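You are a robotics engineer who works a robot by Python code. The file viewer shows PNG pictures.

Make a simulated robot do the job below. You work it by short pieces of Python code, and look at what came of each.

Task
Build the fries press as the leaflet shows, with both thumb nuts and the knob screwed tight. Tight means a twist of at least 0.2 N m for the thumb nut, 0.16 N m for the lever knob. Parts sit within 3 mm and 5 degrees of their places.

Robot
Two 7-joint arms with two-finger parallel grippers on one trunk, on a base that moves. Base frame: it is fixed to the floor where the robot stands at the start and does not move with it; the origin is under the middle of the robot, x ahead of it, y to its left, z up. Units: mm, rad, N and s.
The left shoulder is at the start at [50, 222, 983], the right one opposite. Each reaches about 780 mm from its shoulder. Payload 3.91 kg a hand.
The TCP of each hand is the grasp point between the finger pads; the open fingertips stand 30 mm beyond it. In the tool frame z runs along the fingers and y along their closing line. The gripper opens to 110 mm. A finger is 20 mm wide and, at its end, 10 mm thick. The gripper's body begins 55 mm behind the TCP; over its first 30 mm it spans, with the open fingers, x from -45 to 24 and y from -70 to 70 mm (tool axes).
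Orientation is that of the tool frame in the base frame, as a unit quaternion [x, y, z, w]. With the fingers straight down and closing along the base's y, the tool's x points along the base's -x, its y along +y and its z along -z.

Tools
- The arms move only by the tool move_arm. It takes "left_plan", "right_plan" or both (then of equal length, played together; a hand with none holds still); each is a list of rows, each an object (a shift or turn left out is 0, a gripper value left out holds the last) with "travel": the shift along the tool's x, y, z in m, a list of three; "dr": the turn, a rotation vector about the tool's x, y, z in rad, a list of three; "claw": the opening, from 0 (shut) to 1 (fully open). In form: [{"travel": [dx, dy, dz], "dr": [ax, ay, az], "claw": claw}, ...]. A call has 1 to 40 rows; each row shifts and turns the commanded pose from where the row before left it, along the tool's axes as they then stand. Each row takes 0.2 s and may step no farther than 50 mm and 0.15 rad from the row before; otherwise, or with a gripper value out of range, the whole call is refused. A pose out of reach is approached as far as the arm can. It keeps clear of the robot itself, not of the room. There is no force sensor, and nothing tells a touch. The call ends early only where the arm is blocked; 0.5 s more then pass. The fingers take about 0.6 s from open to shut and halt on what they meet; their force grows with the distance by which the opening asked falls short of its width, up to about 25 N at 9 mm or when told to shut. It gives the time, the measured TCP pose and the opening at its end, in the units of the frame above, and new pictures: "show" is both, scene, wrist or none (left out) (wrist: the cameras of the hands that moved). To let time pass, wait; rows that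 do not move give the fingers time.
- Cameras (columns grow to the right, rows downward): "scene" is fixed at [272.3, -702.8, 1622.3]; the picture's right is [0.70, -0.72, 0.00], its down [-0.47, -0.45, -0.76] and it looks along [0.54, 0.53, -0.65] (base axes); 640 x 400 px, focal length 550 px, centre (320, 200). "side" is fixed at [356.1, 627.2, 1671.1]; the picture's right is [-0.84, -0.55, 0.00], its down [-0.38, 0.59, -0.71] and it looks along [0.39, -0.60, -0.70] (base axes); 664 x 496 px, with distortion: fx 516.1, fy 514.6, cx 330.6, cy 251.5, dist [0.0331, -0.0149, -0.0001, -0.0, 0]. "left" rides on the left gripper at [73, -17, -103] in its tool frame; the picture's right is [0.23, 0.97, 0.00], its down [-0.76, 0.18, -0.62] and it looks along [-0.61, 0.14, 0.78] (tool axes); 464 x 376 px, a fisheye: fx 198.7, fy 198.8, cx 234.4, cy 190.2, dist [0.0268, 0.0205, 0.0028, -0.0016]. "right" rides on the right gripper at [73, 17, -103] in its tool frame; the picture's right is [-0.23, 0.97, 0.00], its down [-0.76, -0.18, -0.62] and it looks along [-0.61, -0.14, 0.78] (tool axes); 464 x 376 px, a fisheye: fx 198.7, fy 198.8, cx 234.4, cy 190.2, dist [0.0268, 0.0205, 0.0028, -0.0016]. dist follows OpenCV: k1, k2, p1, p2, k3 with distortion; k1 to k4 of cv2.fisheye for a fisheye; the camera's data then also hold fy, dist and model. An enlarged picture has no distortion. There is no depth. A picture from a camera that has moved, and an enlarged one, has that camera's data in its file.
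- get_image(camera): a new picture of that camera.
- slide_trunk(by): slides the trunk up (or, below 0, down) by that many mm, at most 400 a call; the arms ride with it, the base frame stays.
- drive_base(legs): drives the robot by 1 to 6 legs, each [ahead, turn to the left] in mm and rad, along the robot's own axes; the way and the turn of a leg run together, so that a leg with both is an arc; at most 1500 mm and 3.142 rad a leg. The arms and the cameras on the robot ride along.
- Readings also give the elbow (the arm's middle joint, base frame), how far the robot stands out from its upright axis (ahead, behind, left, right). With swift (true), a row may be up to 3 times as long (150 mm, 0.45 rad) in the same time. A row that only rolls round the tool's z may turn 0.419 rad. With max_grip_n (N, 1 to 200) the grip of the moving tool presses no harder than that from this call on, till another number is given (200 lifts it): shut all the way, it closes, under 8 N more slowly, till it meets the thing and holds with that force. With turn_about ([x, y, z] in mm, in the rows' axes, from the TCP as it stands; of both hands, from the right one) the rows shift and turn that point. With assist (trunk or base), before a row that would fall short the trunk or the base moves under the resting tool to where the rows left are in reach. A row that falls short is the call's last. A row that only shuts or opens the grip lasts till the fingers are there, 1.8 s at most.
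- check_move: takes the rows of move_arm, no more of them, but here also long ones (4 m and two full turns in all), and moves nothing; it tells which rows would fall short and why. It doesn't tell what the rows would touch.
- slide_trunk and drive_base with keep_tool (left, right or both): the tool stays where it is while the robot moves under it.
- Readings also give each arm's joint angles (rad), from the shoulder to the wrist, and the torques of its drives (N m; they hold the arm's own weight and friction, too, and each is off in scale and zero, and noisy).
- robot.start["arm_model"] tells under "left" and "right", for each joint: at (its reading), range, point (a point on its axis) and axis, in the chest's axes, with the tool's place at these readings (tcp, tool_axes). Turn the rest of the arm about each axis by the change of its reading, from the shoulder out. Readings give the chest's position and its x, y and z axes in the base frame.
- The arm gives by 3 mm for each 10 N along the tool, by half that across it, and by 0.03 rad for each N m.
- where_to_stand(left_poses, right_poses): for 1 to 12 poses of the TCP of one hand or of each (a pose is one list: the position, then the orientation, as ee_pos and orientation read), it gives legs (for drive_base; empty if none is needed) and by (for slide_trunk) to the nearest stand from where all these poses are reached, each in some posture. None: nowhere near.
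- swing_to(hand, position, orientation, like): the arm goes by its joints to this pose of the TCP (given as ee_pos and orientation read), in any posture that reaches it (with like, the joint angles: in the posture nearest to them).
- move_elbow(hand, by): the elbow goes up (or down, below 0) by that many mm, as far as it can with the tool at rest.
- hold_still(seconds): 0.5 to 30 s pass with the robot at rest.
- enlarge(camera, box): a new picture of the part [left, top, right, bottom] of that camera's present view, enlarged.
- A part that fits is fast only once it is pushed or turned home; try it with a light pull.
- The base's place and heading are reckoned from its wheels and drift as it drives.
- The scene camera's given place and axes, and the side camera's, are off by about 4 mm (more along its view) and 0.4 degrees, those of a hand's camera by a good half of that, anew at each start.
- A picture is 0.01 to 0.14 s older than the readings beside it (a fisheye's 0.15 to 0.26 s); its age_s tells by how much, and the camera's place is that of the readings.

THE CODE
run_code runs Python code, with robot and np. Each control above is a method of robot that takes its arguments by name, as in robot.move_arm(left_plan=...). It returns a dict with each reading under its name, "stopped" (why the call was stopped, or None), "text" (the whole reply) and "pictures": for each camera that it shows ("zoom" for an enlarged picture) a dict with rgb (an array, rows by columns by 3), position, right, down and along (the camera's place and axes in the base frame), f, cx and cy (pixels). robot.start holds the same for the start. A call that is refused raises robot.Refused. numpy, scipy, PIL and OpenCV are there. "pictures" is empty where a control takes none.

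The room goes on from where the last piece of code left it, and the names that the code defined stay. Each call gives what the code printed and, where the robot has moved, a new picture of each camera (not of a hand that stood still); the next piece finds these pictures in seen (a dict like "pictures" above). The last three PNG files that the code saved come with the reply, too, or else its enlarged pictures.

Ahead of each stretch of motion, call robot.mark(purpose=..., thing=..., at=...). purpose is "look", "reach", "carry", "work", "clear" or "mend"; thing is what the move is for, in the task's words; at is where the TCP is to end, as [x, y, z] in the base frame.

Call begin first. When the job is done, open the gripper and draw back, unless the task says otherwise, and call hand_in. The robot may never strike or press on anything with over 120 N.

Request:
begin()

```text
The code runs in /workdir/runs/start0.
time: 0.0
left_ee_pos: [430.6, 176.6, 1054.9]
left_orientation: [0.0, 1.0, 0.0, 0.0]
left_finger_gap: 109.9
left_joint angles: [2.107, 0.611, -1.47, 1.452, -1.148, 2.011, -2.182]
left_joint torques: [12.95, -1.46, 3.87, -1.84, 0.07, -0.14, 0.06]
left_elbow: [266.7, 378.6, 1117.5]
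right_ee_pos: [301.4, -159.8, 1179.4]
right_orientation: [0.0, 1.0, 0.0, 0.0]
right_finger_gap: 109.9
right_joint angles: [2.806, 0.538, -1.944, 1.45, -0.562, 2.011, -2.199]
right_joint torques: [6.56, -1.05, 2.43, -2.84, 0.07, 0.14, 0.01]
right_elbow: [141.8, -355.4, 1229.3]
trunk travel left (down, up): [-225.0, 257.0]
robot x, y, heading: [-0.4, 1.0, -0.001]
stands out: [478.0, 293.0, 442.0, 431.0]
chest position: [0.3, 0.1, 982.5]
chest axes: [[1.0, 0.0, 0.0], [0.0, 1.0, 0.0], [0.0, 0.0, 1.0]]
at 0 s; pictures: scene, right, left, side
```

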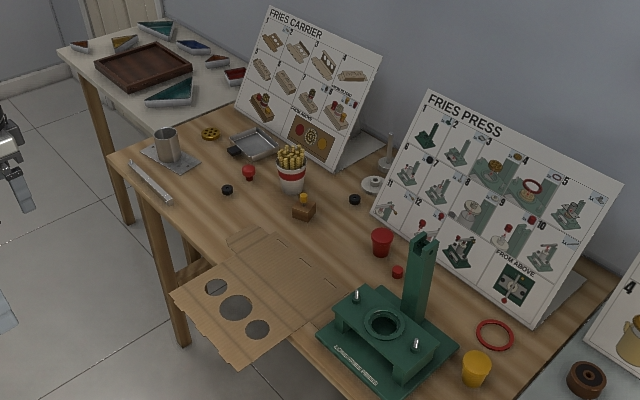

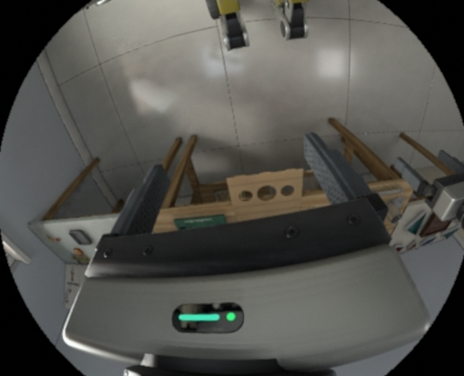

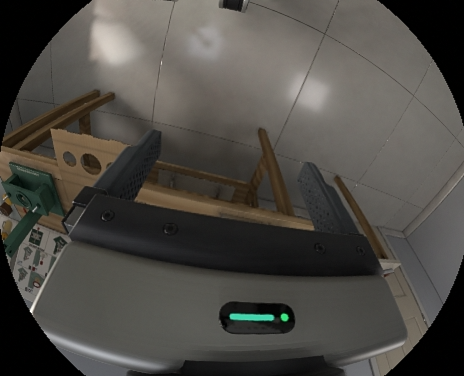

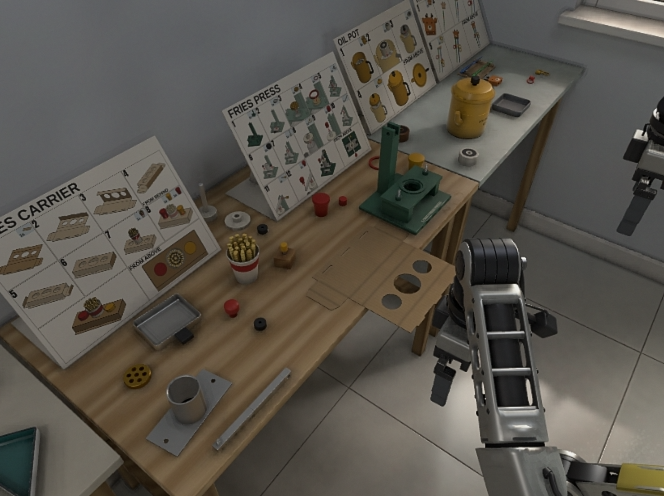

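```python
from PIL import Image
import cv2, json
print(robot.start.keys())
print(robot.start['arm_model'])
def save(p,name,sc=1):
    im=Image.fromarray(p['rgb'])
    if sc!=1: im=im.resize((int(im.width*sc),int(im.height*sc)),Image.LANCZOS)
    im.save(name)
r=robot.enlarge(camera='scene',box=[360,80,640,340]); print(r['text']); print({k:v for k,v in r['pictures']['zoom'].items() if k!='rgb'}); print(r['pictures']['zoom']['rgb'].shape)
save(r['pictures']['zoom'],'a.png')
r=robot.enlarge(camera='scene',box=[400,100,520,210]);save(r['pictures']['zoom'],'b.png')
r=robot.enlarge(camera='scene',box=[490,135,610,245]);save(r['pictures']['zoom'],'c.png')
```

```text
dict_keys(['stopped', 'text', 'time', 'left_ee_pos', 'left_orientation', 'left_finger_gap', 'left_joint angles', 'left_joint torques', 'left_elbow', 'right_ee_pos', 'right_orientation', 'right_finger_gap', 'right_joint angles', 'right_joint torques', 'right_elbow', 'trunk travel left (down, up)', 'robot x, y, heading', 'stands out', 'chest position', 'chest axes', 'pictures', 'arm_model'])
{'left': {'at': [2.10644, 0.61017, -1.46922, 1.45176, -1.14895, 2.00992, -2.18149], 'range': [[-1.15192, 2.96706], [-0.40143, 2.56563], [-2.56563, 2.56563], [0.03491, 2.51327], [-2.86234, 2.86234], [-2.00713, 2.00713], [-3.00197, 3.00197]], 'point': [[50.0, 157.8, 0.0], [50.0, 222.2, 0.0], [112.9, 273.4, 37.3], [268.5, 376.5, 132.1], [329.3, 321.5, 178.7], [430.9, 176.3, 261.9], [430.9, 176.2, 206.9]], 'axis': [[0.0, -1.0, 0.0], [-0.5105, 0.0, 0.8599], [-0.7047, -0.5731, -0.4183], [0.5578, -0.0832, -0.8258], [-0.519, 0.7415, -0.4253], [0.8193, 0.5734, -0.0002], [0.0001, 0.0002, 1.0]], 'slides': [False, False, False, False, False, False, False], 'tcp': [430.9, 176.2, 71.9], 'tool_axes': [[-1.0, 0.0, 0.0001], [0.0, 1.0, -0.0002],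 [-0.0001, -0.0002, -1.0]]}, 'right': {'at': [2.80631, 0.53791, -1.94447, 1.45054, -0.56287, 2.00992, -2.19877], 'range': [[-1.15192, 2.96706], [-0.40143, 2.56563], [-2.56563, 2.56563], [0.03491, 2.51327], [-2.86234, 2.86234], [-2.00713, 2.00713], [-3.00197, 3.00197]], 'point': [[50.0, -157.8, 0.0], [50.0, -222.2, 0.0], [75.2, -268.0, 72.4], [144.1, -358.7, 248.0], [197.5, -303.3, 302.5], [301.7, -159.9, 385.8], [301.7, -159.9, 330.8]], 'axis': [[0.0, -1.0, 0.0], [0.9443, 0.0, -0.329], [0.2825, -0.5123, 0.811], [-0.8177, 0.3134, 0.4829], [0.5319, 0.7323, 0.4253], [-0.8091, 0.5877, -0.0001], [0.0001, 0.0, -1.0]], 'slides': [False, False, False, False, False, False, False], 'tcp': [301.7, -159.9, 195.8], 'tool_axes': [[-1.0, 0.0001, -0.0001], [0.0001, 1.0, 0.0], [0.0001, 0.0, -1.0]]}}
1.54 times; it has an f, cx and cy of its own
{'position': array([ 272.3, -702.8, 1622.3]), 'right': array([ 0.6973, -0.7167,  0.    ]), 'down': array([-0.4666, -0.454 , -0.7591]), 'along': array([ 0.5441,  0.5293, -0.651 ]), 'f': 845.4, 'cx': 147.7, 'cy': 184.6, 'age_s': 0.066}
(400, 640, 3)
at 0 s; pictures: a.png, b.png, c.png
```

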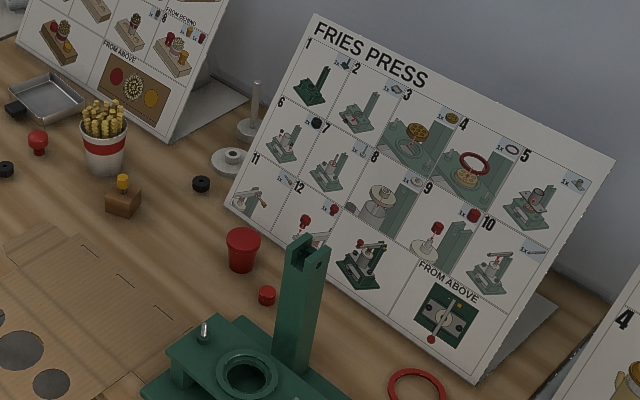

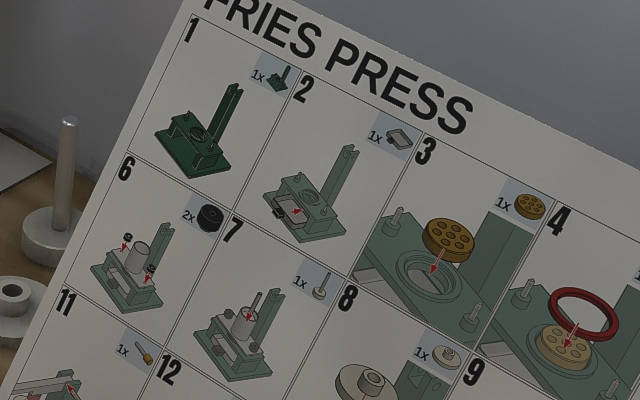

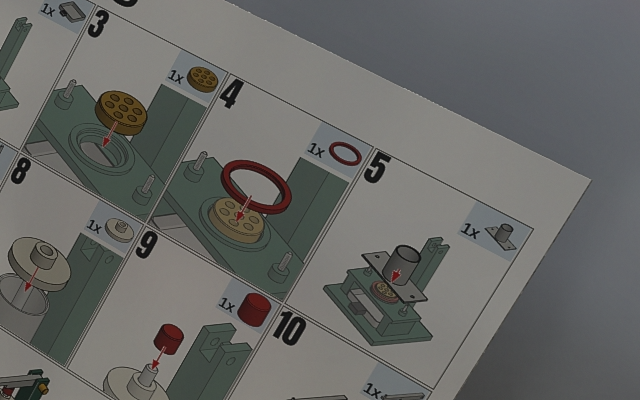

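```python
def cam_K(p): return np.array([[p['f'],0,p['cx']],[0,p.get('fy',p['f']),p['cy']],[0,0,1.]])
def cam_R(p): return np.array([p['right'],p['down'],p['along']])
def ray(p,u,v):
    K=cam_K(p)
    pt=np.array([[[u,v]]],float)
    if p.get('dist') is not None:
        d=np.array(p['dist'],float)
        if len(d)==4: n=cv2.fisheye.undistortPoints(pt,K,d)[0,0]
        else: n=cv2.undistortPoints(pt,K,d)[0,0]
    else: n=np.array([(u-K[0,2])/K[0,0],(v-K[1,2])/K[1,1]])
    d=cam_R(p).T@np.array([n[0],n[1],1.]); return np.array(p['position'],float),d/np.linalg.norm(d)
def proj(p,X):
    X=np.atleast_2d(np.array(X,float)); Xc=(X-np.array(p['position']))@cam_R(p).T
    K=cam_K(p)
    if p.get('dist') is not None:
        d=np.array(p['dist'],float)
        if len(d)==4: return cv2.fisheye.projectPoints(Xc[None].copy(),np.zeros(3),np.zeros(3),K,d)[0][0]
        return cv2.projectPoints(Xc,np.zeros(3),np.zeros(3),K,d)[0][:,0]
    return np.stack([K[0,0]*Xc[:,0]/Xc[:,2]+K[0,2],K[1,1]*Xc[:,1]/Xc[:,2]+K[1,2]],1)
def onz(p,u,v,z):
    o,d=ray(p,u,v); return o+d*(z-o[2])/d[2]
def tri(*obs):
    A=np.zeros((3,3));b=np.zeros(3);rs=[]
    for p,u,v in obs:
        o,d=ray(p,u,v);M=np.eye(3)-np.outer(d,d);A+=M;b+=M@o;rs.append((o,M))
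    X=np.linalg.solve(A,b); return X,[round(float(np.linalg.norm(M@(X-o))),1) for o,M in rs]
S=robot.start['pictures']['scene'];D=robot.start['pictures']['side']
print({k:v for k,v in D.items() if k!='rgb'})
for nm,a,b in [('tl',(429,89),(222,108)),('tr',(624,185),(335,51)),('bl',(370,213),(277,221)),('br',(531,329),(372,146))]:
    print(nm,tri((S,*a),(D,*b)))
def zoom(cam,box): return robot.enlarge(camera=cam,box=[float(x) for x in box])['pictures']['zoom']
def mosaic(cam,O,U,V,W,H,tiles):
    uu,vv=np.meshgrid(np.linspace(0,1,W),np.linspace(0,1,H))
    X=O+uu.reshape(-1,1)*U+vv.reshape(-1,1)*V
    out=np.zeros((H,W,3));wt=np.zeros((H,W,1))
    for bx in tiles:
        z=zoom(cam,bx);px=proj(z,X).reshape(H,W,2).astype(np.float32)
        h,w=z['rgb'].shape[:2]
        m=np.clip(np.minimum(np.minimum(px[...,0],w-1-px[...,0]),np.minimum(px[...,1],h-1-px[...,1])),0,30)[...,None]
        out+=m*cv2.remap(z['rgb'],px[...,0],px[...,1],cv2.INTER_CUBIC);wt+=m
    return (out/np.maximum(wt,1e-6)).astype(np.uint8)
tl=tri((S,429,89),(D,222,108))[0];tr=tri((S,624,185),(D,335,51))[0];bl=tri((S,370,213),(D,277,221))[0]
tiles=[(x,y,x+106,y+66) for x in range(360,560,85) for y in range(80,300,50)]
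L=mosaic('scene',tl,tr-tl,bl-tl,1800,1300,tiles)
L2=np.clip(L.astype(float)*1.6,0,255).astype(np.uint8)
Image.fromarray(L2).save('a.png')
```

```text
{'position': array([ 356.1,  627.2, 1671.1]), 'right': array([-0.8371, -0.5471,  0.    ]), 'down': array([-0.3825,  0.5852, -0.715 ]), 'along': array([ 0.3912, -0.5985, -0.6991]), 'f': 516.1, 'cx': 330.6, 'cy': 251.5, 'fy': 514.6, 'dist': array([ 0.0331, -0.0149, -0.0001, -0.    ,  0.    ]), 'model': 'radial', 'age_s': 0.075}
tl (array([1166.24536777, -154.79590602, 1058.79528793]), [7.8, 7.8])
tr (array([1123.36922324, -572.29536045, 1058.06913477]), [4.0, 4.0])
bl (array([1018.25542741, -139.35514042,  793.81941716]), [5.4, 5.4])
br (array([ 975.05771568, -557.11724574,  806.12456158]), [8.8, 8.8])
at 0 s; pictures: a.png
```

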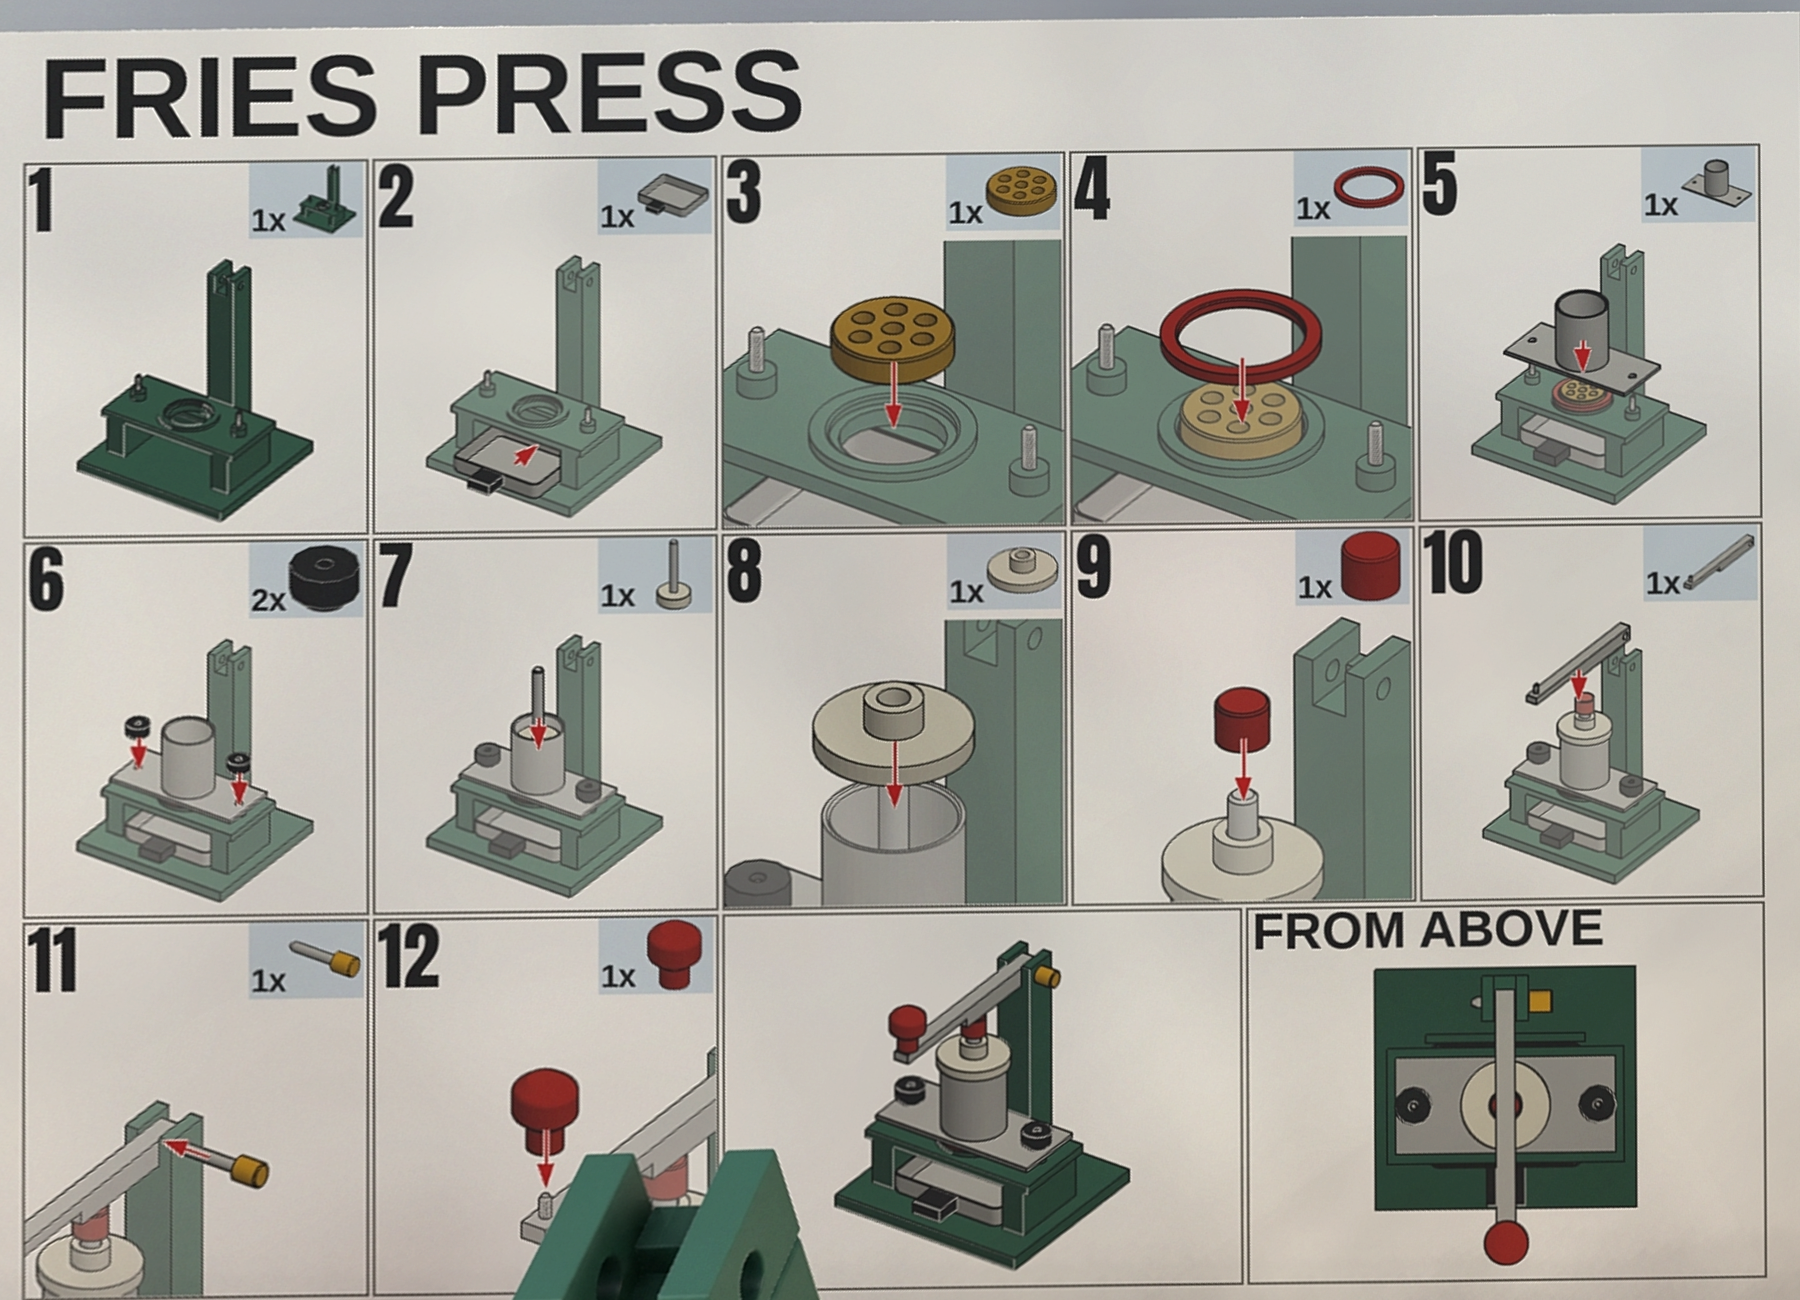

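```python
def br(rgb,g=1.5): return np.clip(255*(rgb/255.)**0.8*g*0.85,0,255).astype(np.uint8)
def grid(ps,name,cols=2,g=1.5):
    ims=[br(p['rgb'] if isinstance(p,dict) else p,g) for p in ps]
    h=max(i.shape[0] for i in ims);w=max(i.shape[1] for i in ims)
    rows=(len(ims)+cols-1)//cols
    out=np.zeros((rows*h,cols*w,3),np.uint8)
    for k,i in enumerate(ims): out[(k//cols)*h:(k//cols)*h+i.shape[0],(k%cols)*w:(k%cols)*w+i.shape[1]]=i
    Image.fromarray(out).save(name)
Z={}
Z['s1']=zoom('scene',[300,220,520,400]);Z['s2']=zoom('scene',[120,120,280,220]);Z['s3']=zoom('scene',[270,125,430,225]);Z['s4']=zoom('scene',[330,270,437,337])
grid([Z['s1'],Z['s2'],Z['s3'],Z['s4']],'a.png')
Z['d1']=zoom('side',[330,115,490,235]);Z['d2']=zoom('side',[120,345,300,480]);Z['d3']=zoom('side',[120,275,280,395]);Z['d4']=zoom('side',[185,170,325,275])
grid([Z['d1'],Z['d2'],Z['d3'],Z['d4']],'b.png')
```

```text
at 0 s; pictures: a.png, b.png
```

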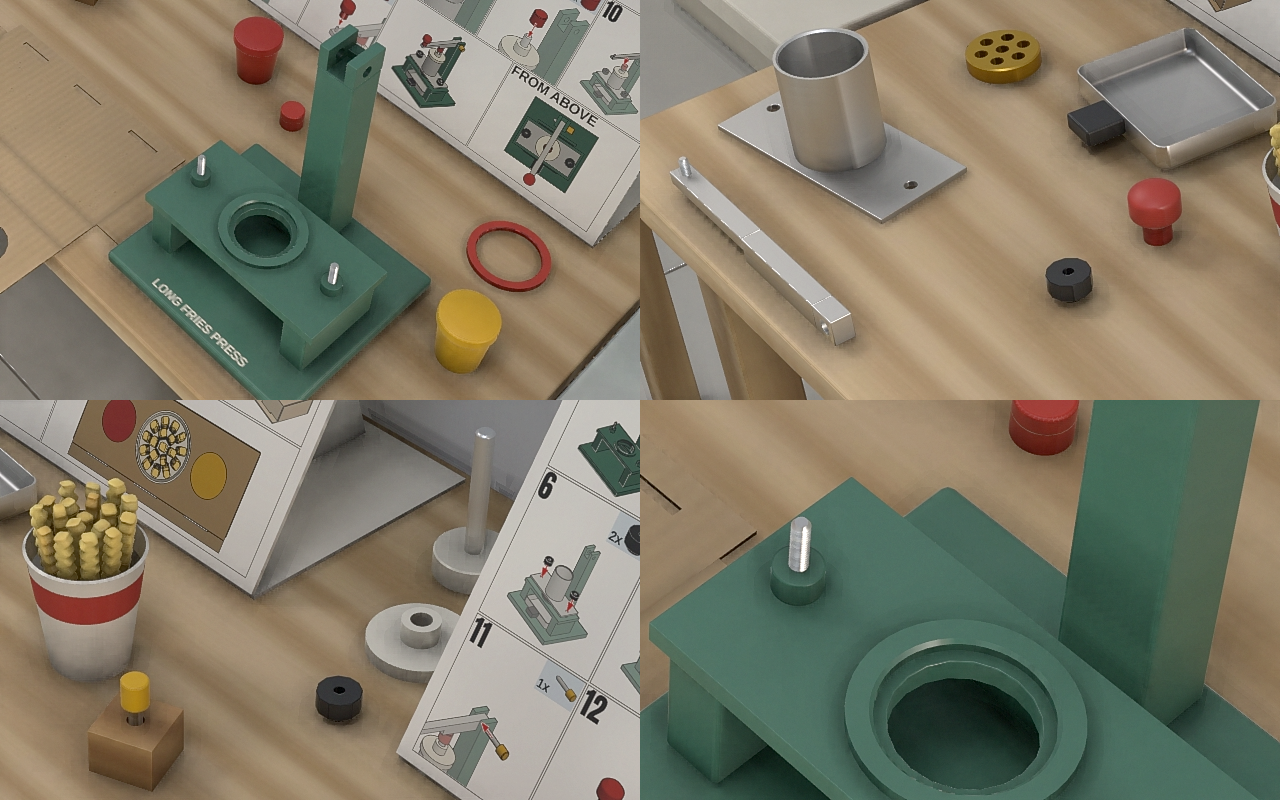

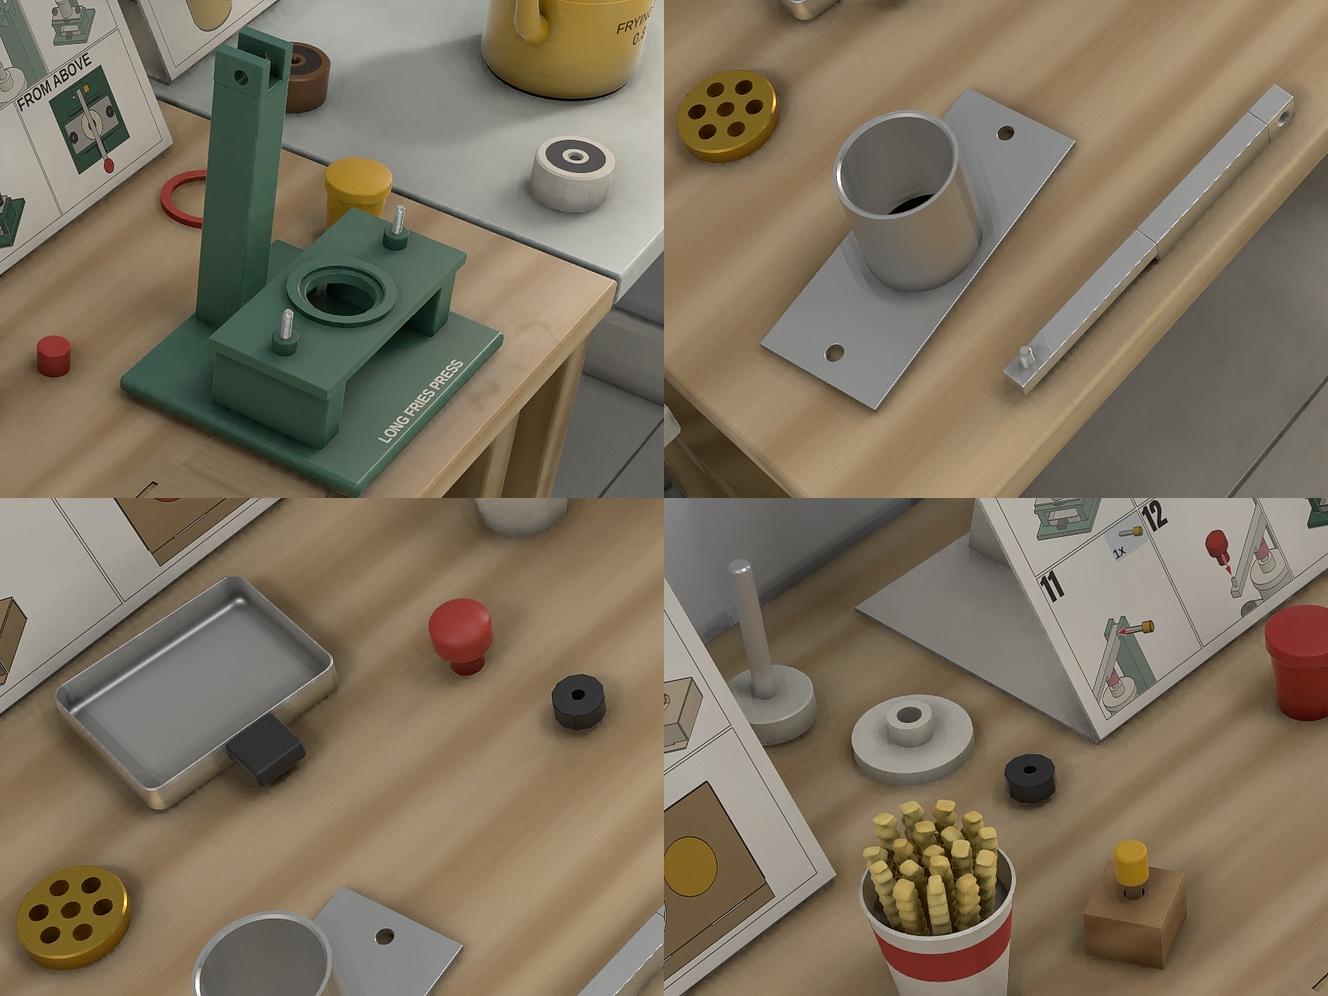

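```python
print({k:v['rgb'].shape for k,v in Z.items()})
C={
'studL':(('s1',201,157),('d1',288,311)),
'studR':(('s1',335,265),('d1',400,207)),
'deckFL':(('s1',221,141),('d1',210,338)),
'deckNL':(('s1',146,198),('d1',326,391)),
'deckFR':(('s1',386,273),('d1',352,209)),
'deckNR':(('s1',320,340),('d1',466,253)),
'plA':(('s2',78,126),('d2',212,408)),
'plB':(('s2',242,219),('d2',412,141)),
'plC':(('s2',326,170),('d2',304,88)),
'plH1':(('s2',133,107),('d2',170,352)),
'plH2':(('s2',270,184),('d2',342,132)),
'nut1':(('s2',428,271),('d3',578,196)),
'nut2':(('s3',339,290),('d4',365,271)),
'plunger':(('s3',484,32),('d4',75,68)),
'lid':(('s3',421,220),('d4',245,216)),
'die':(('s2',362,49),('d2',63,110)),
'levstud':(('s2',43,159),('d2',361,349)),
'barreltop':(('s2',181,53),('d2',233,163)),
'knob':(('s2',515,192),('d3',461,120)),
'pin':(('s3',135,278),('d4',467,350)),
'cap':(('s1',292,109),('d1',54,345)),
'seat':(('s1',263,230),('d1',342,288)),
}
for k,(a,b) in C.items():
    X,e=tri((Z[a[0]],*a[1:]),(Z[b[0]],*b[1:]));print(k,X.round(1),e)
```

```text
{'s1': (400, 640, 3), 's2': (400, 640, 3), 's3': (400, 640, 3), 's4': (400, 640, 3), 'd1': (498, 664, 3), 'd2': (498, 664, 3), 'd3': (498, 664, 3), 'd4': (498, 664, 3)}
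studL [ 765.8 -315.9  886.5] [5.7, 5.7]
studR [ 757.4 -450.7  886. ] [5.2, 5.2]
deckFL [ 808.7 -301.3  857.5] [5.4, 5.4]
deckNL [ 725.9 -296.3  855.9] [6.7, 6.7]
deckFR [ 797.8 -471.9  856.4] [5.5, 5.5]
deckNR [ 717.2 -470.8  855.6] [3.8, 3.8]
plA [785.4 443.6 793. ] [6.2, 6.2]
plB [801.3 284.6 793.6] [5.5, 5.5]
plC [870.1 291.4 792.1] [6.7, 6.7]
plH1 [821.4 435.1 794.1] [6.2, 6.2]
plH2 [834.3 301.1 794.6] [6.0, 6.0]
nut1 [840.4 149.  807.6] [6.0, 6.0]
nut2 [1024.   -88.2  807. ] [6.2, 6.2]
plunger [1182.9  -57.6  894.1] [5.9, 5.9]
lid [1102.3  -83.7  811.5] [6.4, 6.4]
die [961.4 373.6 801.4] [6.0, 6.0]
levstud [734.8 391.2 819.8] [5.9, 5.9]
barreltop [827.9 367.8 864.2] [5.7, 5.7]
knob [911.7 153.1 824.6] [5.7, 5.7]
pin [913.1 -34.4 850.4] [5.6, 5.6]
cap [ 916.6 -296.3  807.9] [5.8, 5.8]
seat [ 761.2 -384.3  862.2] [5.9, 5.9]
at 0 s; pictures: none, as the robot has not moved
```

```python
Z['g1']=zoom('side',[400,320,560,440]);Z['g2']=zoom('side',[540,140,664,240]);Z['g3']=zoom('scene',[0,110,160,230]);Z['g4']=zoom('scene',[0,270,120,350])
grid([Z['g1'],Z['g2'],Z['g3'],Z['g4']],'a.png')
Z['r1']=zoom('right',[130,0,370,195]);Z['r2']=zoom('right',[130,150,330,260]);Z['l1']=zoom('left',[0,100,160,260]);Z['l2']=zoom('left',[100,60,380,260])
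grid([Z['r1'],Z['r2'],Z['l1'],Z['l2']],'b.png')
for nm,(u,v) in {'tabNL':(107,157),'cardNL':(168,292),'cardNR':(240,371),'tabFR':(622,277)}.items(): print(nm,onz(S,u,v,790).round())
for nm,(u,v) in {'tabNR':(479,182),'cardNR':(460,263),'cardNL':(414,330)}.items(): print(nm,onz(D,u,v,790).round())
R0=robot.start['pictures']['right']
for u,v in [(236,49),(293,38)]: print(onz(R0,u,v,40).round())
```

```text
tabNL [709. 483. 790.]
cardNL [564.  -6. 790.]
cardNR [ 551. -241.  790.]
tabFR [1220. -624.  790.]
tabNR [ 652. -592.  790.]
cardNR [ 570. -263.  790.]
cardNL [572. -25. 790.]
[ 201. -126.   40.]
[192. 208.  40.]
at 0 s; pictures: a.png, b.png
```

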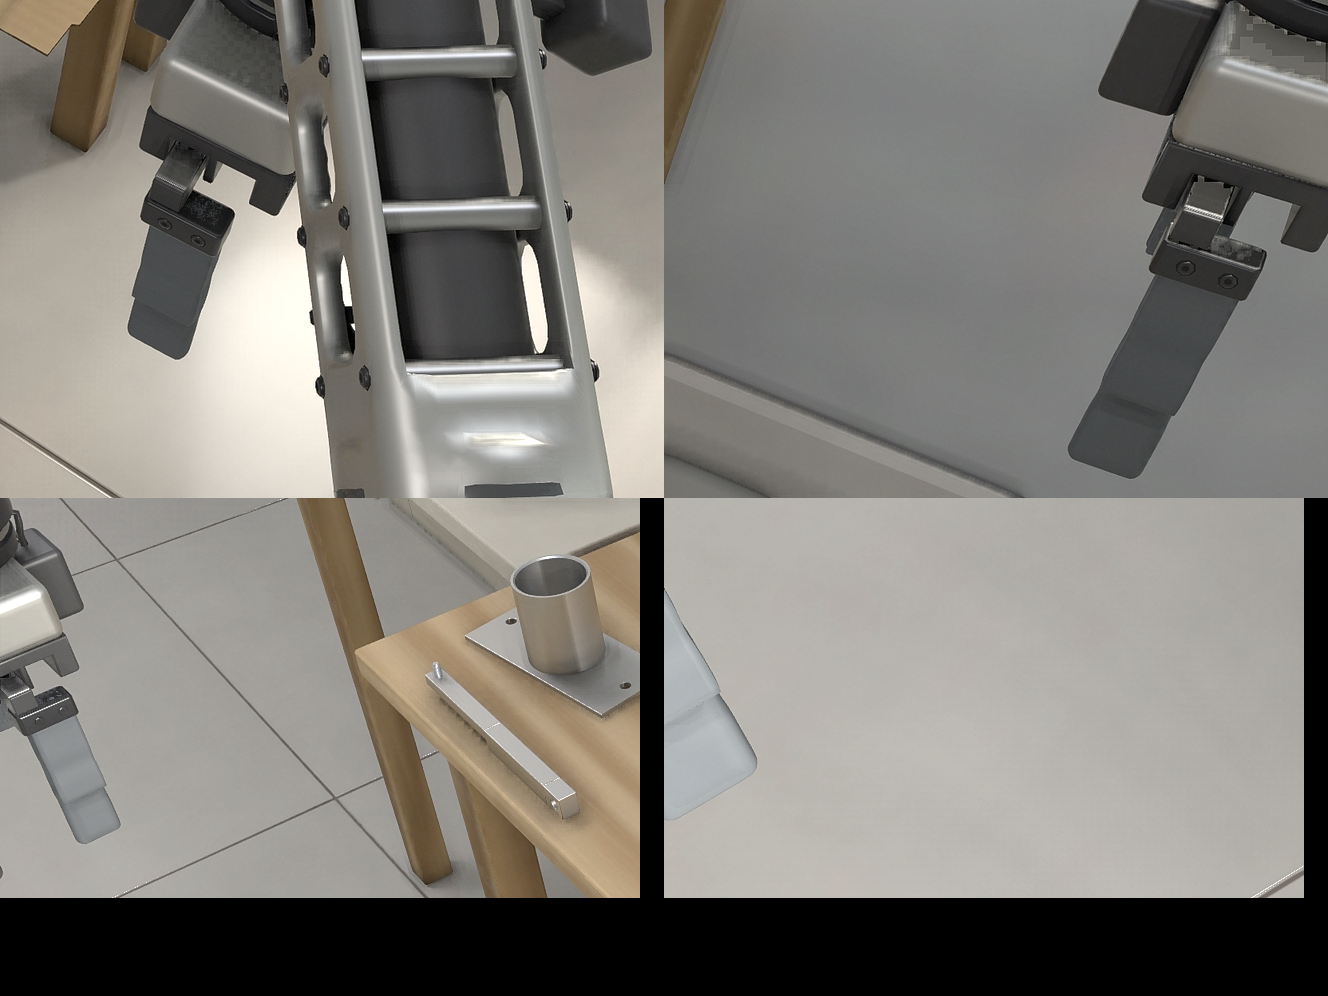

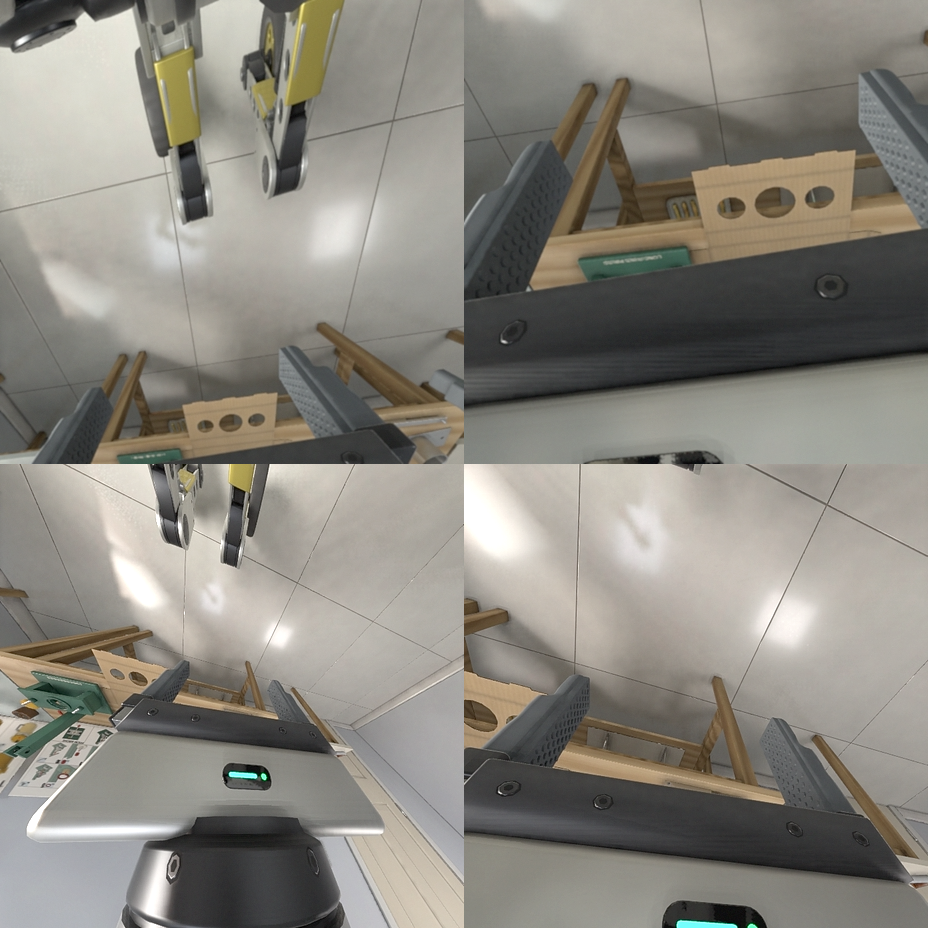

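```python
for k in ['r1','l1','l2']: print({a:b for a,b in Z[k].items() if a!='rgb'})
print(tri((Z['r1'],197,222),(Z['l1'],176,84)),tri((Z['r1'],285,197),(Z['l1'],232,104)))
Z['r3']=zoom('right',[100,0,370,60]);Z['l3']=zoom('left',[100,0,370,60]);Z['d5']=zoom('side',[440,380,664,496])
grid([Z['r3'],Z['l3'],Z['d5']],'a.png')
from scipy.spatial.transform import Rotation as Ro
from scipy.optimize import least_squares
AM=robot.start['arm_model']
def fk(hand,q,full=False):
    m=AM[hand];R=np.eye(3);t=np.zeros(3);pts=[];axs=[]
    for i in range(7):
        a=np.array(m['axis'][i]);a=a/np.linalg.norm(a);p=np.array(m['point'][i])
        pts.append(R@p+t);axs.append(R@a)
        Ri=cv2.Rodrigues(a*(q[i]-m['at'][i]))[0]
        t=R@(p-Ri@p)+t;R=R@Ri
    P=R@np.array(m['tcp'])+t;Rt=R@np.array(m['tool_axes']).T
    return (P,Rt,np.array(pts),np.array(axs)) if full else (P,Rt)
for h in ['left','right']:
    P,Rt,pts,axs=fk(h,np.zeros(7),True);print(h,P.round(),Rt.round(2));print(pts.round());print(axs.round(2))
```

```text
{'position': array([ 229.4, -143. , 1282.7]), 'right': array([2.270e-01, 9.739e-01, 6.000e-04]), 'down': array([ 0.7621, -0.178 ,  0.6225]), 'along': array([ 0.6064, -0.1408, -0.7826]), 'f': 236.1, 'cx': 191.8, 'cy': 419.2, 'age_s': 0.218}
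{'position': array([ 358.3,  157.5, 1159.2]), 'right': array([-2.268e-01,  9.739e-01, -1.000e-04]), 'down': array([0.7618, 0.1774, 0.6231]), 'along': array([ 0.6068,  0.1412, -0.7821]), 'f': 108.2, 'cx': 231.8, 'cy': 231.8, 'age_s': 0.221}
{'position': array([ 358.3,  157.5, 1159.2]), 'right': array([-2.268e-01,  9.739e-01, -1.000e-04]), 'down': array([0.7618, 0.1774, 0.6231]), 'along': array([ 0.6068,  0.1412, -0.7821]), 'f': 237.9, 'cx': 218.8, 'cy': 289.2, 'age_s': 0.221}
(array([ 211.79251729, -122.88640723,  400.95871989]), [0.6, 0.6]) (array([213.71843518, 123.23509792, 400.52397023]), [2.3, 2.3])
left [  50.  222. -776.] [[-1. -0.  0.]
 [-0.  1.  0.]
 [-0.  0. -1.]]
[[  50.  158.    0.]
 [  50.  222.    0.]
 [  50.  222.  -89.]
 [  70.  222. -298.]
 [  50.  222. -390.]
 [  50.  222. -586.]
 [  50.  222. -641.]]
[[ 0. -1.  0.]
 [ 1.  0.  0.]
 [-0. -0.  1.]
 [ 0. -1. -0.]
 [-0. -0.  1.]
 [ 0. -1. -0.]
 [-0. -0.  1.]]
right [  50. -222. -776.] [[-1. -0.  0.]
 [-0.  1.  0.]
 [-0.  0. -1.]]
[[  50. -158.    0.]
 [  50. -222.    0.]
 [  50. -222.  -89.]
 [  70. -222. -298.]
 [  50. -222. -390.]
 [  50. -222. -586.]
 [  50. -222. -641.]]
[[ 0. -1.  0.]
 [-1.  0. -0.]
 [ 0.  0. -1.]
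 [-0. -1. -0.]
 [ 0.  0. -1.]
 [-0. -1. -0.]
 [ 0.  0. -1.]]
at 0 s; pictures: a.png
```

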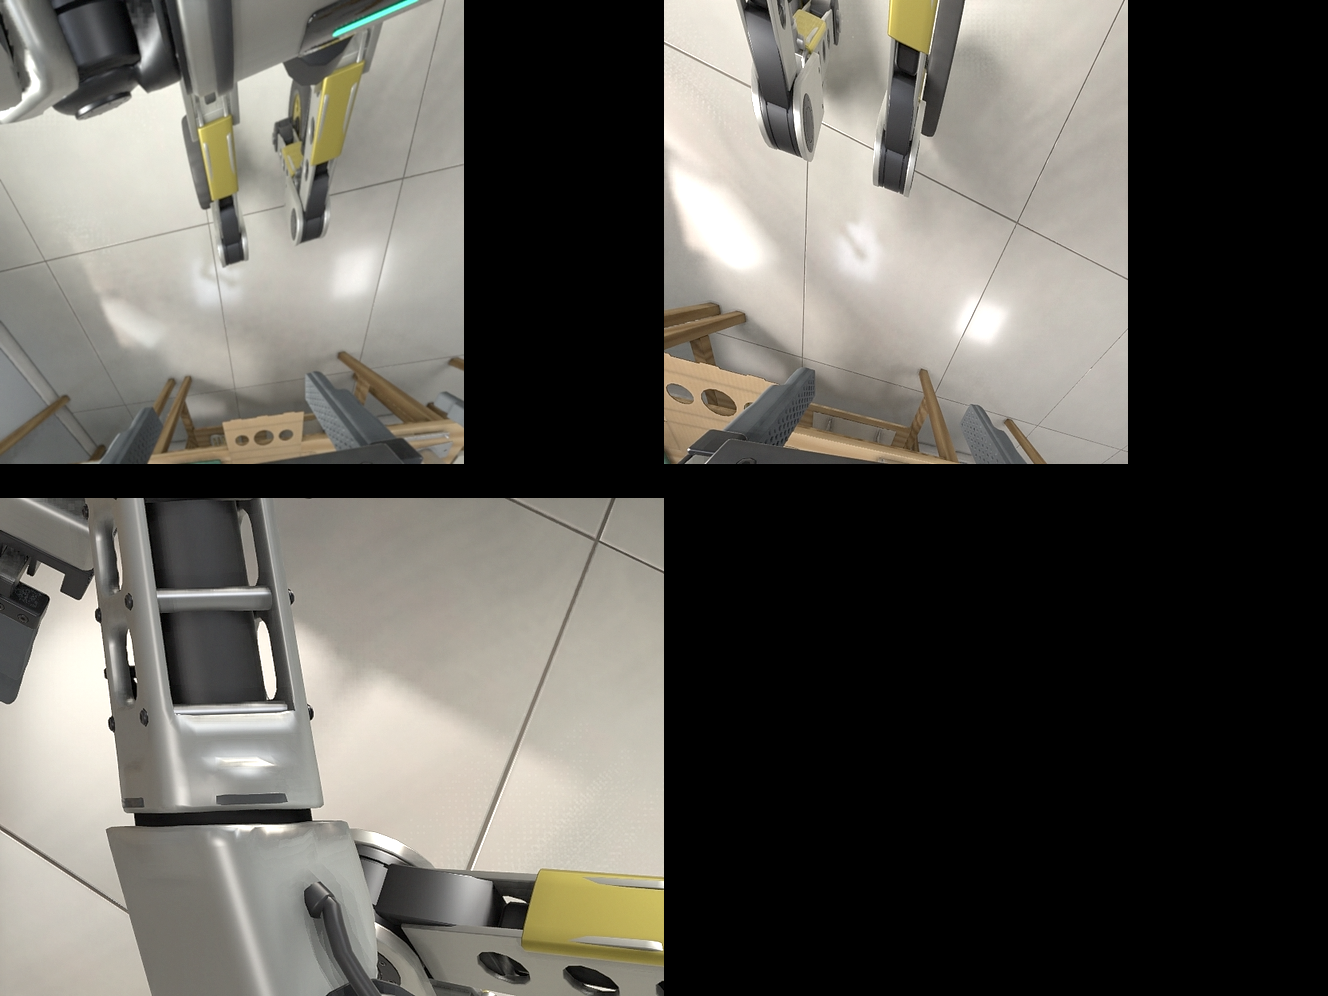

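```python
Z['ps']=zoom('scene',[385,222,465,272]);Z['pd']=zoom('side',[365,115,415,152.5])
Z['bs']=zoom('scene',[305,270,475,400]);Z['bd']=zoom('side',[352,155,462,237.5])
grid([Z['ps'],Z['pd'],Z['bs'],Z['bd']],'a.png')
Z['r4']=zoom('right',[60,0,400,30]);Z['l4']=zoom('left',[60,0,400,30])
grid([Z['r4'],Z['l4']],'b.png')
```

```text
at 0 s; pictures: a.png, b.png
```

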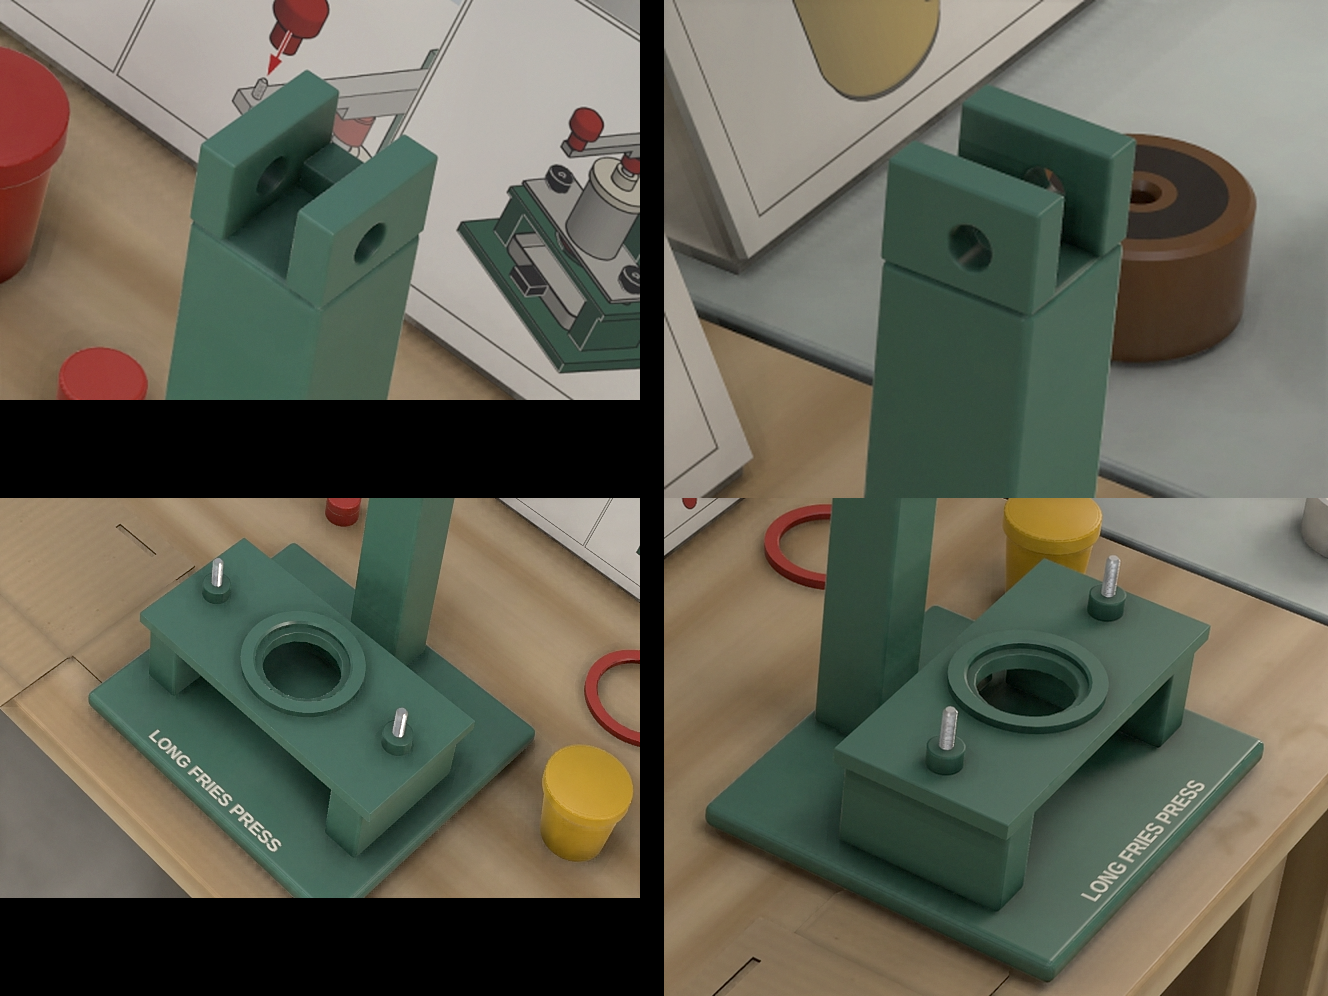

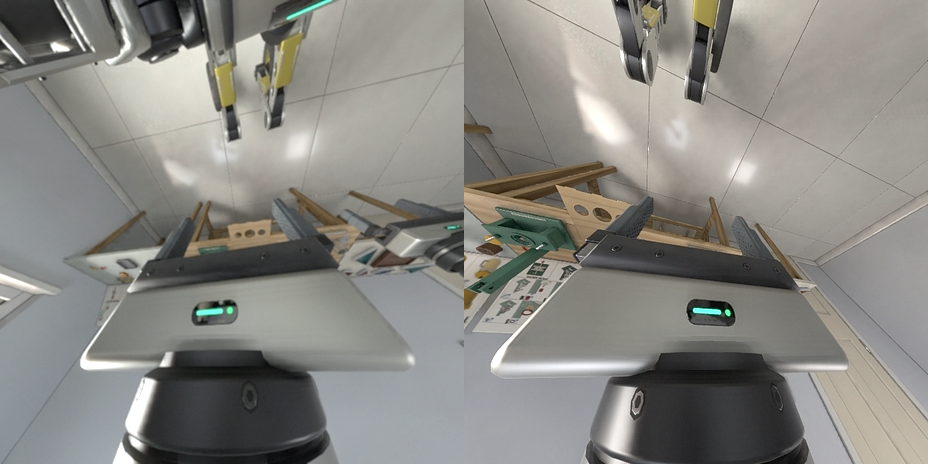

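```python
C.update({
'fLtFo':(('ps',201,143),('pd',1040-664,211)), # left ear top, front outer
'fLtBo':(('ps',306,69),('pd',889-664,152)),
'fRtFo':(('ps',334,238),('pd',1135-664,136)),
'fRtBo':(('ps',438,157),('pd',985-664,86)),
'fRtFi':(('ps',299,211),('pd',1112-664,154)),
'fRtBi':(('ps',407,134),('pd',962-664,98)),
'fLtFi':(('ps',232,169),('pd',1063-664,194)),
'fLtBi':(('ps',339,94),('pd',912-664,141)),
'studL2':(('bs',218,562-498),('bd',950-664,710-498)),
'studR2':(('bs',402,712-498),('bd',1112-664,559-498)),
'deckFL2':(('bs',244,538-498),('bd',835-664,746-498)),
'deckNL2':(('bs',139,614-498),('bd',1008-664,827-498)),
'deckFR2':(('bs',475,722-498),('bd',1043-664,559-498)),
'deckNR2':(('bs',376,814-498),('bd',1211-664,626-498)),
'legLbot':(('bs',175,695-498),('bd',1022-664,895-498)),
'legRbot':(('bs',328,831-498),('bd',1162-664,746-498)),
'baseNL':(('bs',89,694-498),('bd',1052-664,970-498)),
'baseFL':(('bs',295,543-498),('bd',705-664,808-498)),
'baseFR':(('bs',535,732-498),('bd',934-664,605-498)),
})
def corr(p,c):
    q=dict(p);R=cv2.Rodrigues(np.array(c[3:6],float))[0]
    q['position']=np.array(p['position'])+c[:3]
    for k in ['right','down','along']: q[k]=R@np.array(p[k])
    return q
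st=robot.start
fixedobs=[('side',Z['g1'],np.array(st['left_ee_pos'])+[0,65,-30],155,350),('side',Z['g2'],np.array(st['right_ee_pos'])+[0,65,-30],1103-664,470),('scene',Z['g3'],np.array(st['left_ee_pos'])+[0,-65,-30],101,838-498)]
def res0(x):
    cs,cd=x[:6],x[6:12];r=[]
    for k,(a,b) in C.items():
        o1,d1=ray(corr(Z[a[0]],cs),*a[1:]);o2,d2=ray(corr(Z[b[0]],cd),*b[1:])
        n=np.cross(d1,d2);r.append(n@(o1-o2)/np.linalg.norm(n)/1.0)
    for cam,p,X,u,v in fixedobs:
        o,d=ray(corr(p,cs if cam=='scene' else cd),u,v);e=(X-o)-d*((X-o)@d);r+=list(e/1.5)
    for c in (cs,cd): r+=list(c[:3]/4)+list(c[3:]/0.007)
    # level table and deck
    zs=[tri((corr(Z[C[k][0][0]],cs),*C[k][0][1:]),(corr(Z[C[k][1][0]],cd),*C[k][1][1:]))[0][2] for k in ['nut1','nut2']]
    r.append((zs[0]-zs[1])/1)
    return np.array(r)
s=least_squares(res0,np.zeros(12),x_scale=[1,1,1,.001,.001,.001]*2,loss='soft_l1');cs,cd=s.x[:6],s.x[6:];print(s.x.round(4),s.fun.round(1))
P={}
for k,(a,b) in C.items():
    X,e=tri((corr(Z[a[0]],cs),*a[1:]),(corr(Z[b[0]],cd),*b[1:]));P[k]=X
c0=(P['studL2']+P['studR2'])/2;dv=(P['deckFL2']+P['deckNL2']-P['deckFR2']-P['deckNR2']);phi=np.arctan2(-dv[0],dv[1]);print(c0,np.degrees(phi))
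Rz=lambda a:np.array([[np.cos(a),-np.sin(a),0],[np.sin(a),np.cos(a),0],[0,0,1.]])
for k,X in P.items(): print(k,X.round(1),(Rz(-phi)@(X-[c0[0],c0[1],0])).round(1))
```

```text
[ 1.4388e+00  1.2577e+00  5.5930e+00  8.0000e-04 -5.8000e-03 -2.8000e-03
 -5.1480e-01 -1.8533e+00  2.1984e+00 -9.0000e-04 -2.0000e-04 -2.3000e-03] [ 0.8 -0.1 -0.1  2.8  0.3 -2.8  0.4 -0.9  1.2  0.2  0.   0.1  0.3 -0.4
  0.5 -0.7  0.2 -0.5 -0.6 -0.5  0.2  1.2 -0.2  0.4  0.2 -0.7 -0.2 -0.2
  0.4 -0.1  0.4  0.4  0.7  0.5  0.3 -2.3 -3.3 -1.9 -0.9 -0.1  0.7  0.1
  0.1 -0.1 -0.2 -0.3  0.4  0.3  0.1  0.2  0.4  0.3  1.4  0.1 -0.8 -0.4
 -0.1 -0.5  0.5 -0.1 -0.  -0.3  0.2]
[ 762.14499238 -383.90045852  894.36911603] -3.5457034233612656
studL [ 766.3 -316.5  895.2] [ -0.   67.6 895.2]
studR [ 757.6 -450.8  894.7] [-4.000e-01 -6.700e+01  8.947e+02]
deckFL [ 809.2 -302.   866.4] [ 41.9  84.6 866.4]
deckNL [ 726.7 -296.7  864.5] [-40.8  84.9 864.5]
deckFR [ 797.8 -472.   865.4] [ 41.  -85.7 865.4]
deckNR [ 717.6 -470.6  864.3] [-39.1 -89.3 864.3]
plA [787.8 440.5 802.7] [-25.4 824.4 802.7]
plB [803.3 282.1 803.1] [-1.000e-01  6.673e+02  8.031e+02]
plC [871.9 288.7 801.6] [ 68.  678.1 801.6]
plH1 [823.6 432.  803.7] [ 10.9 818.1 803.7]
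plH2 [836.2 298.4 804.1] [ 31.7 685.6 804.1]
nut1 [842.  146.8 816.9] [ 46.8 534.7 816.9]
nut2 [1024.4  -90.3  816.7] [243.6 309.2 816.7]
plunger [1182.7  -60.5  903.8] [399.7 348.8 903.8]
lid [1102.5  -86.1  821.4] [321.2 318.3 821.4]
die [963.1 370.2 811.1] [153.9 765.1 811.1]
levstud [737.2 388.6 829.2] [-72.7 769.5 829.2]
barreltop [829.9 364.9 873.4] [ 21.3 751.6 873.4]
knob [913.  150.6 834. ] [117.5 542.8 834. ]
pin [913.9 -36.4 859.6] [130.  356.3 859.6]
cap [ 916.8 -297.4  817.4] [149.   95.9 817.4]
seat [ 761.6 -384.5  870.9] [-5.000e-01 -7.000e-01  8.709e+02]
fLtFo [ 824.1 -371.4 1014.1] [  61.1   16.3 1014.1]
fLtBo [ 856.4 -373.8 1014.3] [  93.5   15.9 1014.3]
fRtFo [ 822.2 -405.3 1013.1] [  61.3  -17.7 1013.1]
fRtBo [ 854.7 -406.9 1012.8] [  93.8  -17.3 1012.8]
fRtFi [ 822.5 -396.5 1013.8] [  61.1   -8.8 1013.8]
fRtBi [ 855.2 -399.1 1013.7] [  93.8   -9.4 1013.7]
fLtFi [ 823.6 -379.8 1013.3] [  61.1    7.9 1013.3]
fLtBi [ 856.3 -382.1 1012.7] [  93.8    7.6 1012.7]
studL2 [ 766.6 -317.   894.7] [3.000e-01 6.710e+01 8.947e+02]
studR2 [ 757.7 -450.8  894.1] [-3.000e-01 -6.710e+01  8.941e+02]
deckFL2 [ 809.5 -301.7  867.6] [ 42.1  85.  867.6]
deckNL2 [ 725.8 -295.2  866.4] [-41.8  86.3 866.4]
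deckFR2 [ 798.3 -472.9  865.9] [ 41.6 -86.6 865.9]
deckNR2 [ 715.6 -468.7  865.6] [-41.2 -87.5 865.6]
legLbot [ 727.6 -321.6  811.8] [-38.3  60.1 811.8]
legRbot [ 718.5 -441.2  815.9] [-40.  -59.9 815.9]
baseNL [ 694.7 -285.2  811.9] [-73.4  94.3 811.9]
baseFL [ 868.  -297.9  811.2] [100.3  92.3 811.2]
baseFR [ 854.  -485.   811.6] [ 98.  -95.2 811.6]
at 0 s; pictures: none, as the robot has not moved
```

```python
for uv in [(235,80),(300,62),(330,35),(410,5),(205,105),(320,80),(215,120),(340,68)]:
    print(uv,[onz(Z['r3'],*uv,z).round().tolist() for z in (650,750,850,950)])
def pj(cam,X): return proj(corr(S,cs) if cam=='scene' else corr(D,cd),X)[0]
def zat(cam,X,w):
    "corrected zoom about a world point, w = width in source px"
    u,v=pj(cam,X);W,H=(640,400) if cam=='scene' else (664,496);h=w*H/W
    u=np.clip(u,w/2,W-w/2);v=np.clip(v,h/2,H-h/2)
    return corr(zoom(cam,[u-w/2,v-h/2,u+w/2,v+h/2]),cs if cam=='scene' else cd)
Z['ts']=zat('scene',[965,250,810],80);Z['td']=zat('side',[965,250,810],100)
Z['vs']=zat('scene',[730,300,810],85);Z['vd']=zat('side',[730,300,810],120)
grid([Z['ts'],Z['td'],Z['vs'],Z['vd']],'a.png')
Z['ns']=zat('scene',[875,150,815],60);Z['nd']=zat('side',[875,150,815],70)
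Z['qs']=zat('scene',[913,-36,830],50);Z['qd']=zat('side',[913,-36,830],60)
grid([Z['ns'],Z['nd'],Z['qs'],Z['qd']],'b.png')
Z['us']=zat('scene',[1130,-70,840],90);Z['ud']=zat('side',[1130,-70,840],100)
Z['es']=zat('scene',[900,-540,810],100);Z['ed']=zat('side',[963,370,805],60)
grid([Z['us'],Z['ud'],Z['es'],Z['ed']],'c.png')
```

```text
(235, 80) [[-15.0, -78.0, 650.0], [24.0, -88.0, 750.0], [63.0, -98.0, 850.0], [101.0, -109.0, 950.0]]
(300, 62) [[-6.0, 28.0, 650.0], [31.0, 1.0, 750.0], [68.0, -26.0, 850.0], [106.0, -53.0, 950.0]]
(330, 35) [[-18.0, 74.0, 650.0], [21.0, 40.0, 750.0], [60.0, 5.0, 850.0], [100.0, -29.0, 950.0]]
(410, 5) [[-14.0, 188.0, 650.0], [25.0, 136.0, 750.0], [63.0, 83.0, 850.0], [102.0, 31.0, 950.0]]
(205, 105) [[-4.0, -134.0, 650.0], [33.0, -135.0, 750.0], [70.0, -137.0, 850.0], [107.0, -138.0, 950.0]]
(320, 80) [[18.0, 60.0, 650.0], [51.0, 28.0, 750.0], [85.0, -4.0, 850.0], [118.0, -36.0, 950.0]]
(215, 120) [[15.0, -121.0, 650.0], [49.0, -124.0, 750.0], [83.0, -128.0, 850.0], [116.0, -131.0, 950.0]]
(340, 68) [[14.0, 92.0, 650.0], [48.0, 55.0, 750.0], [82.0, 18.0, 850.0], [116.0, -20.0, 950.0]]
at 0 s; pictures: a.png, b.png, c.png
```

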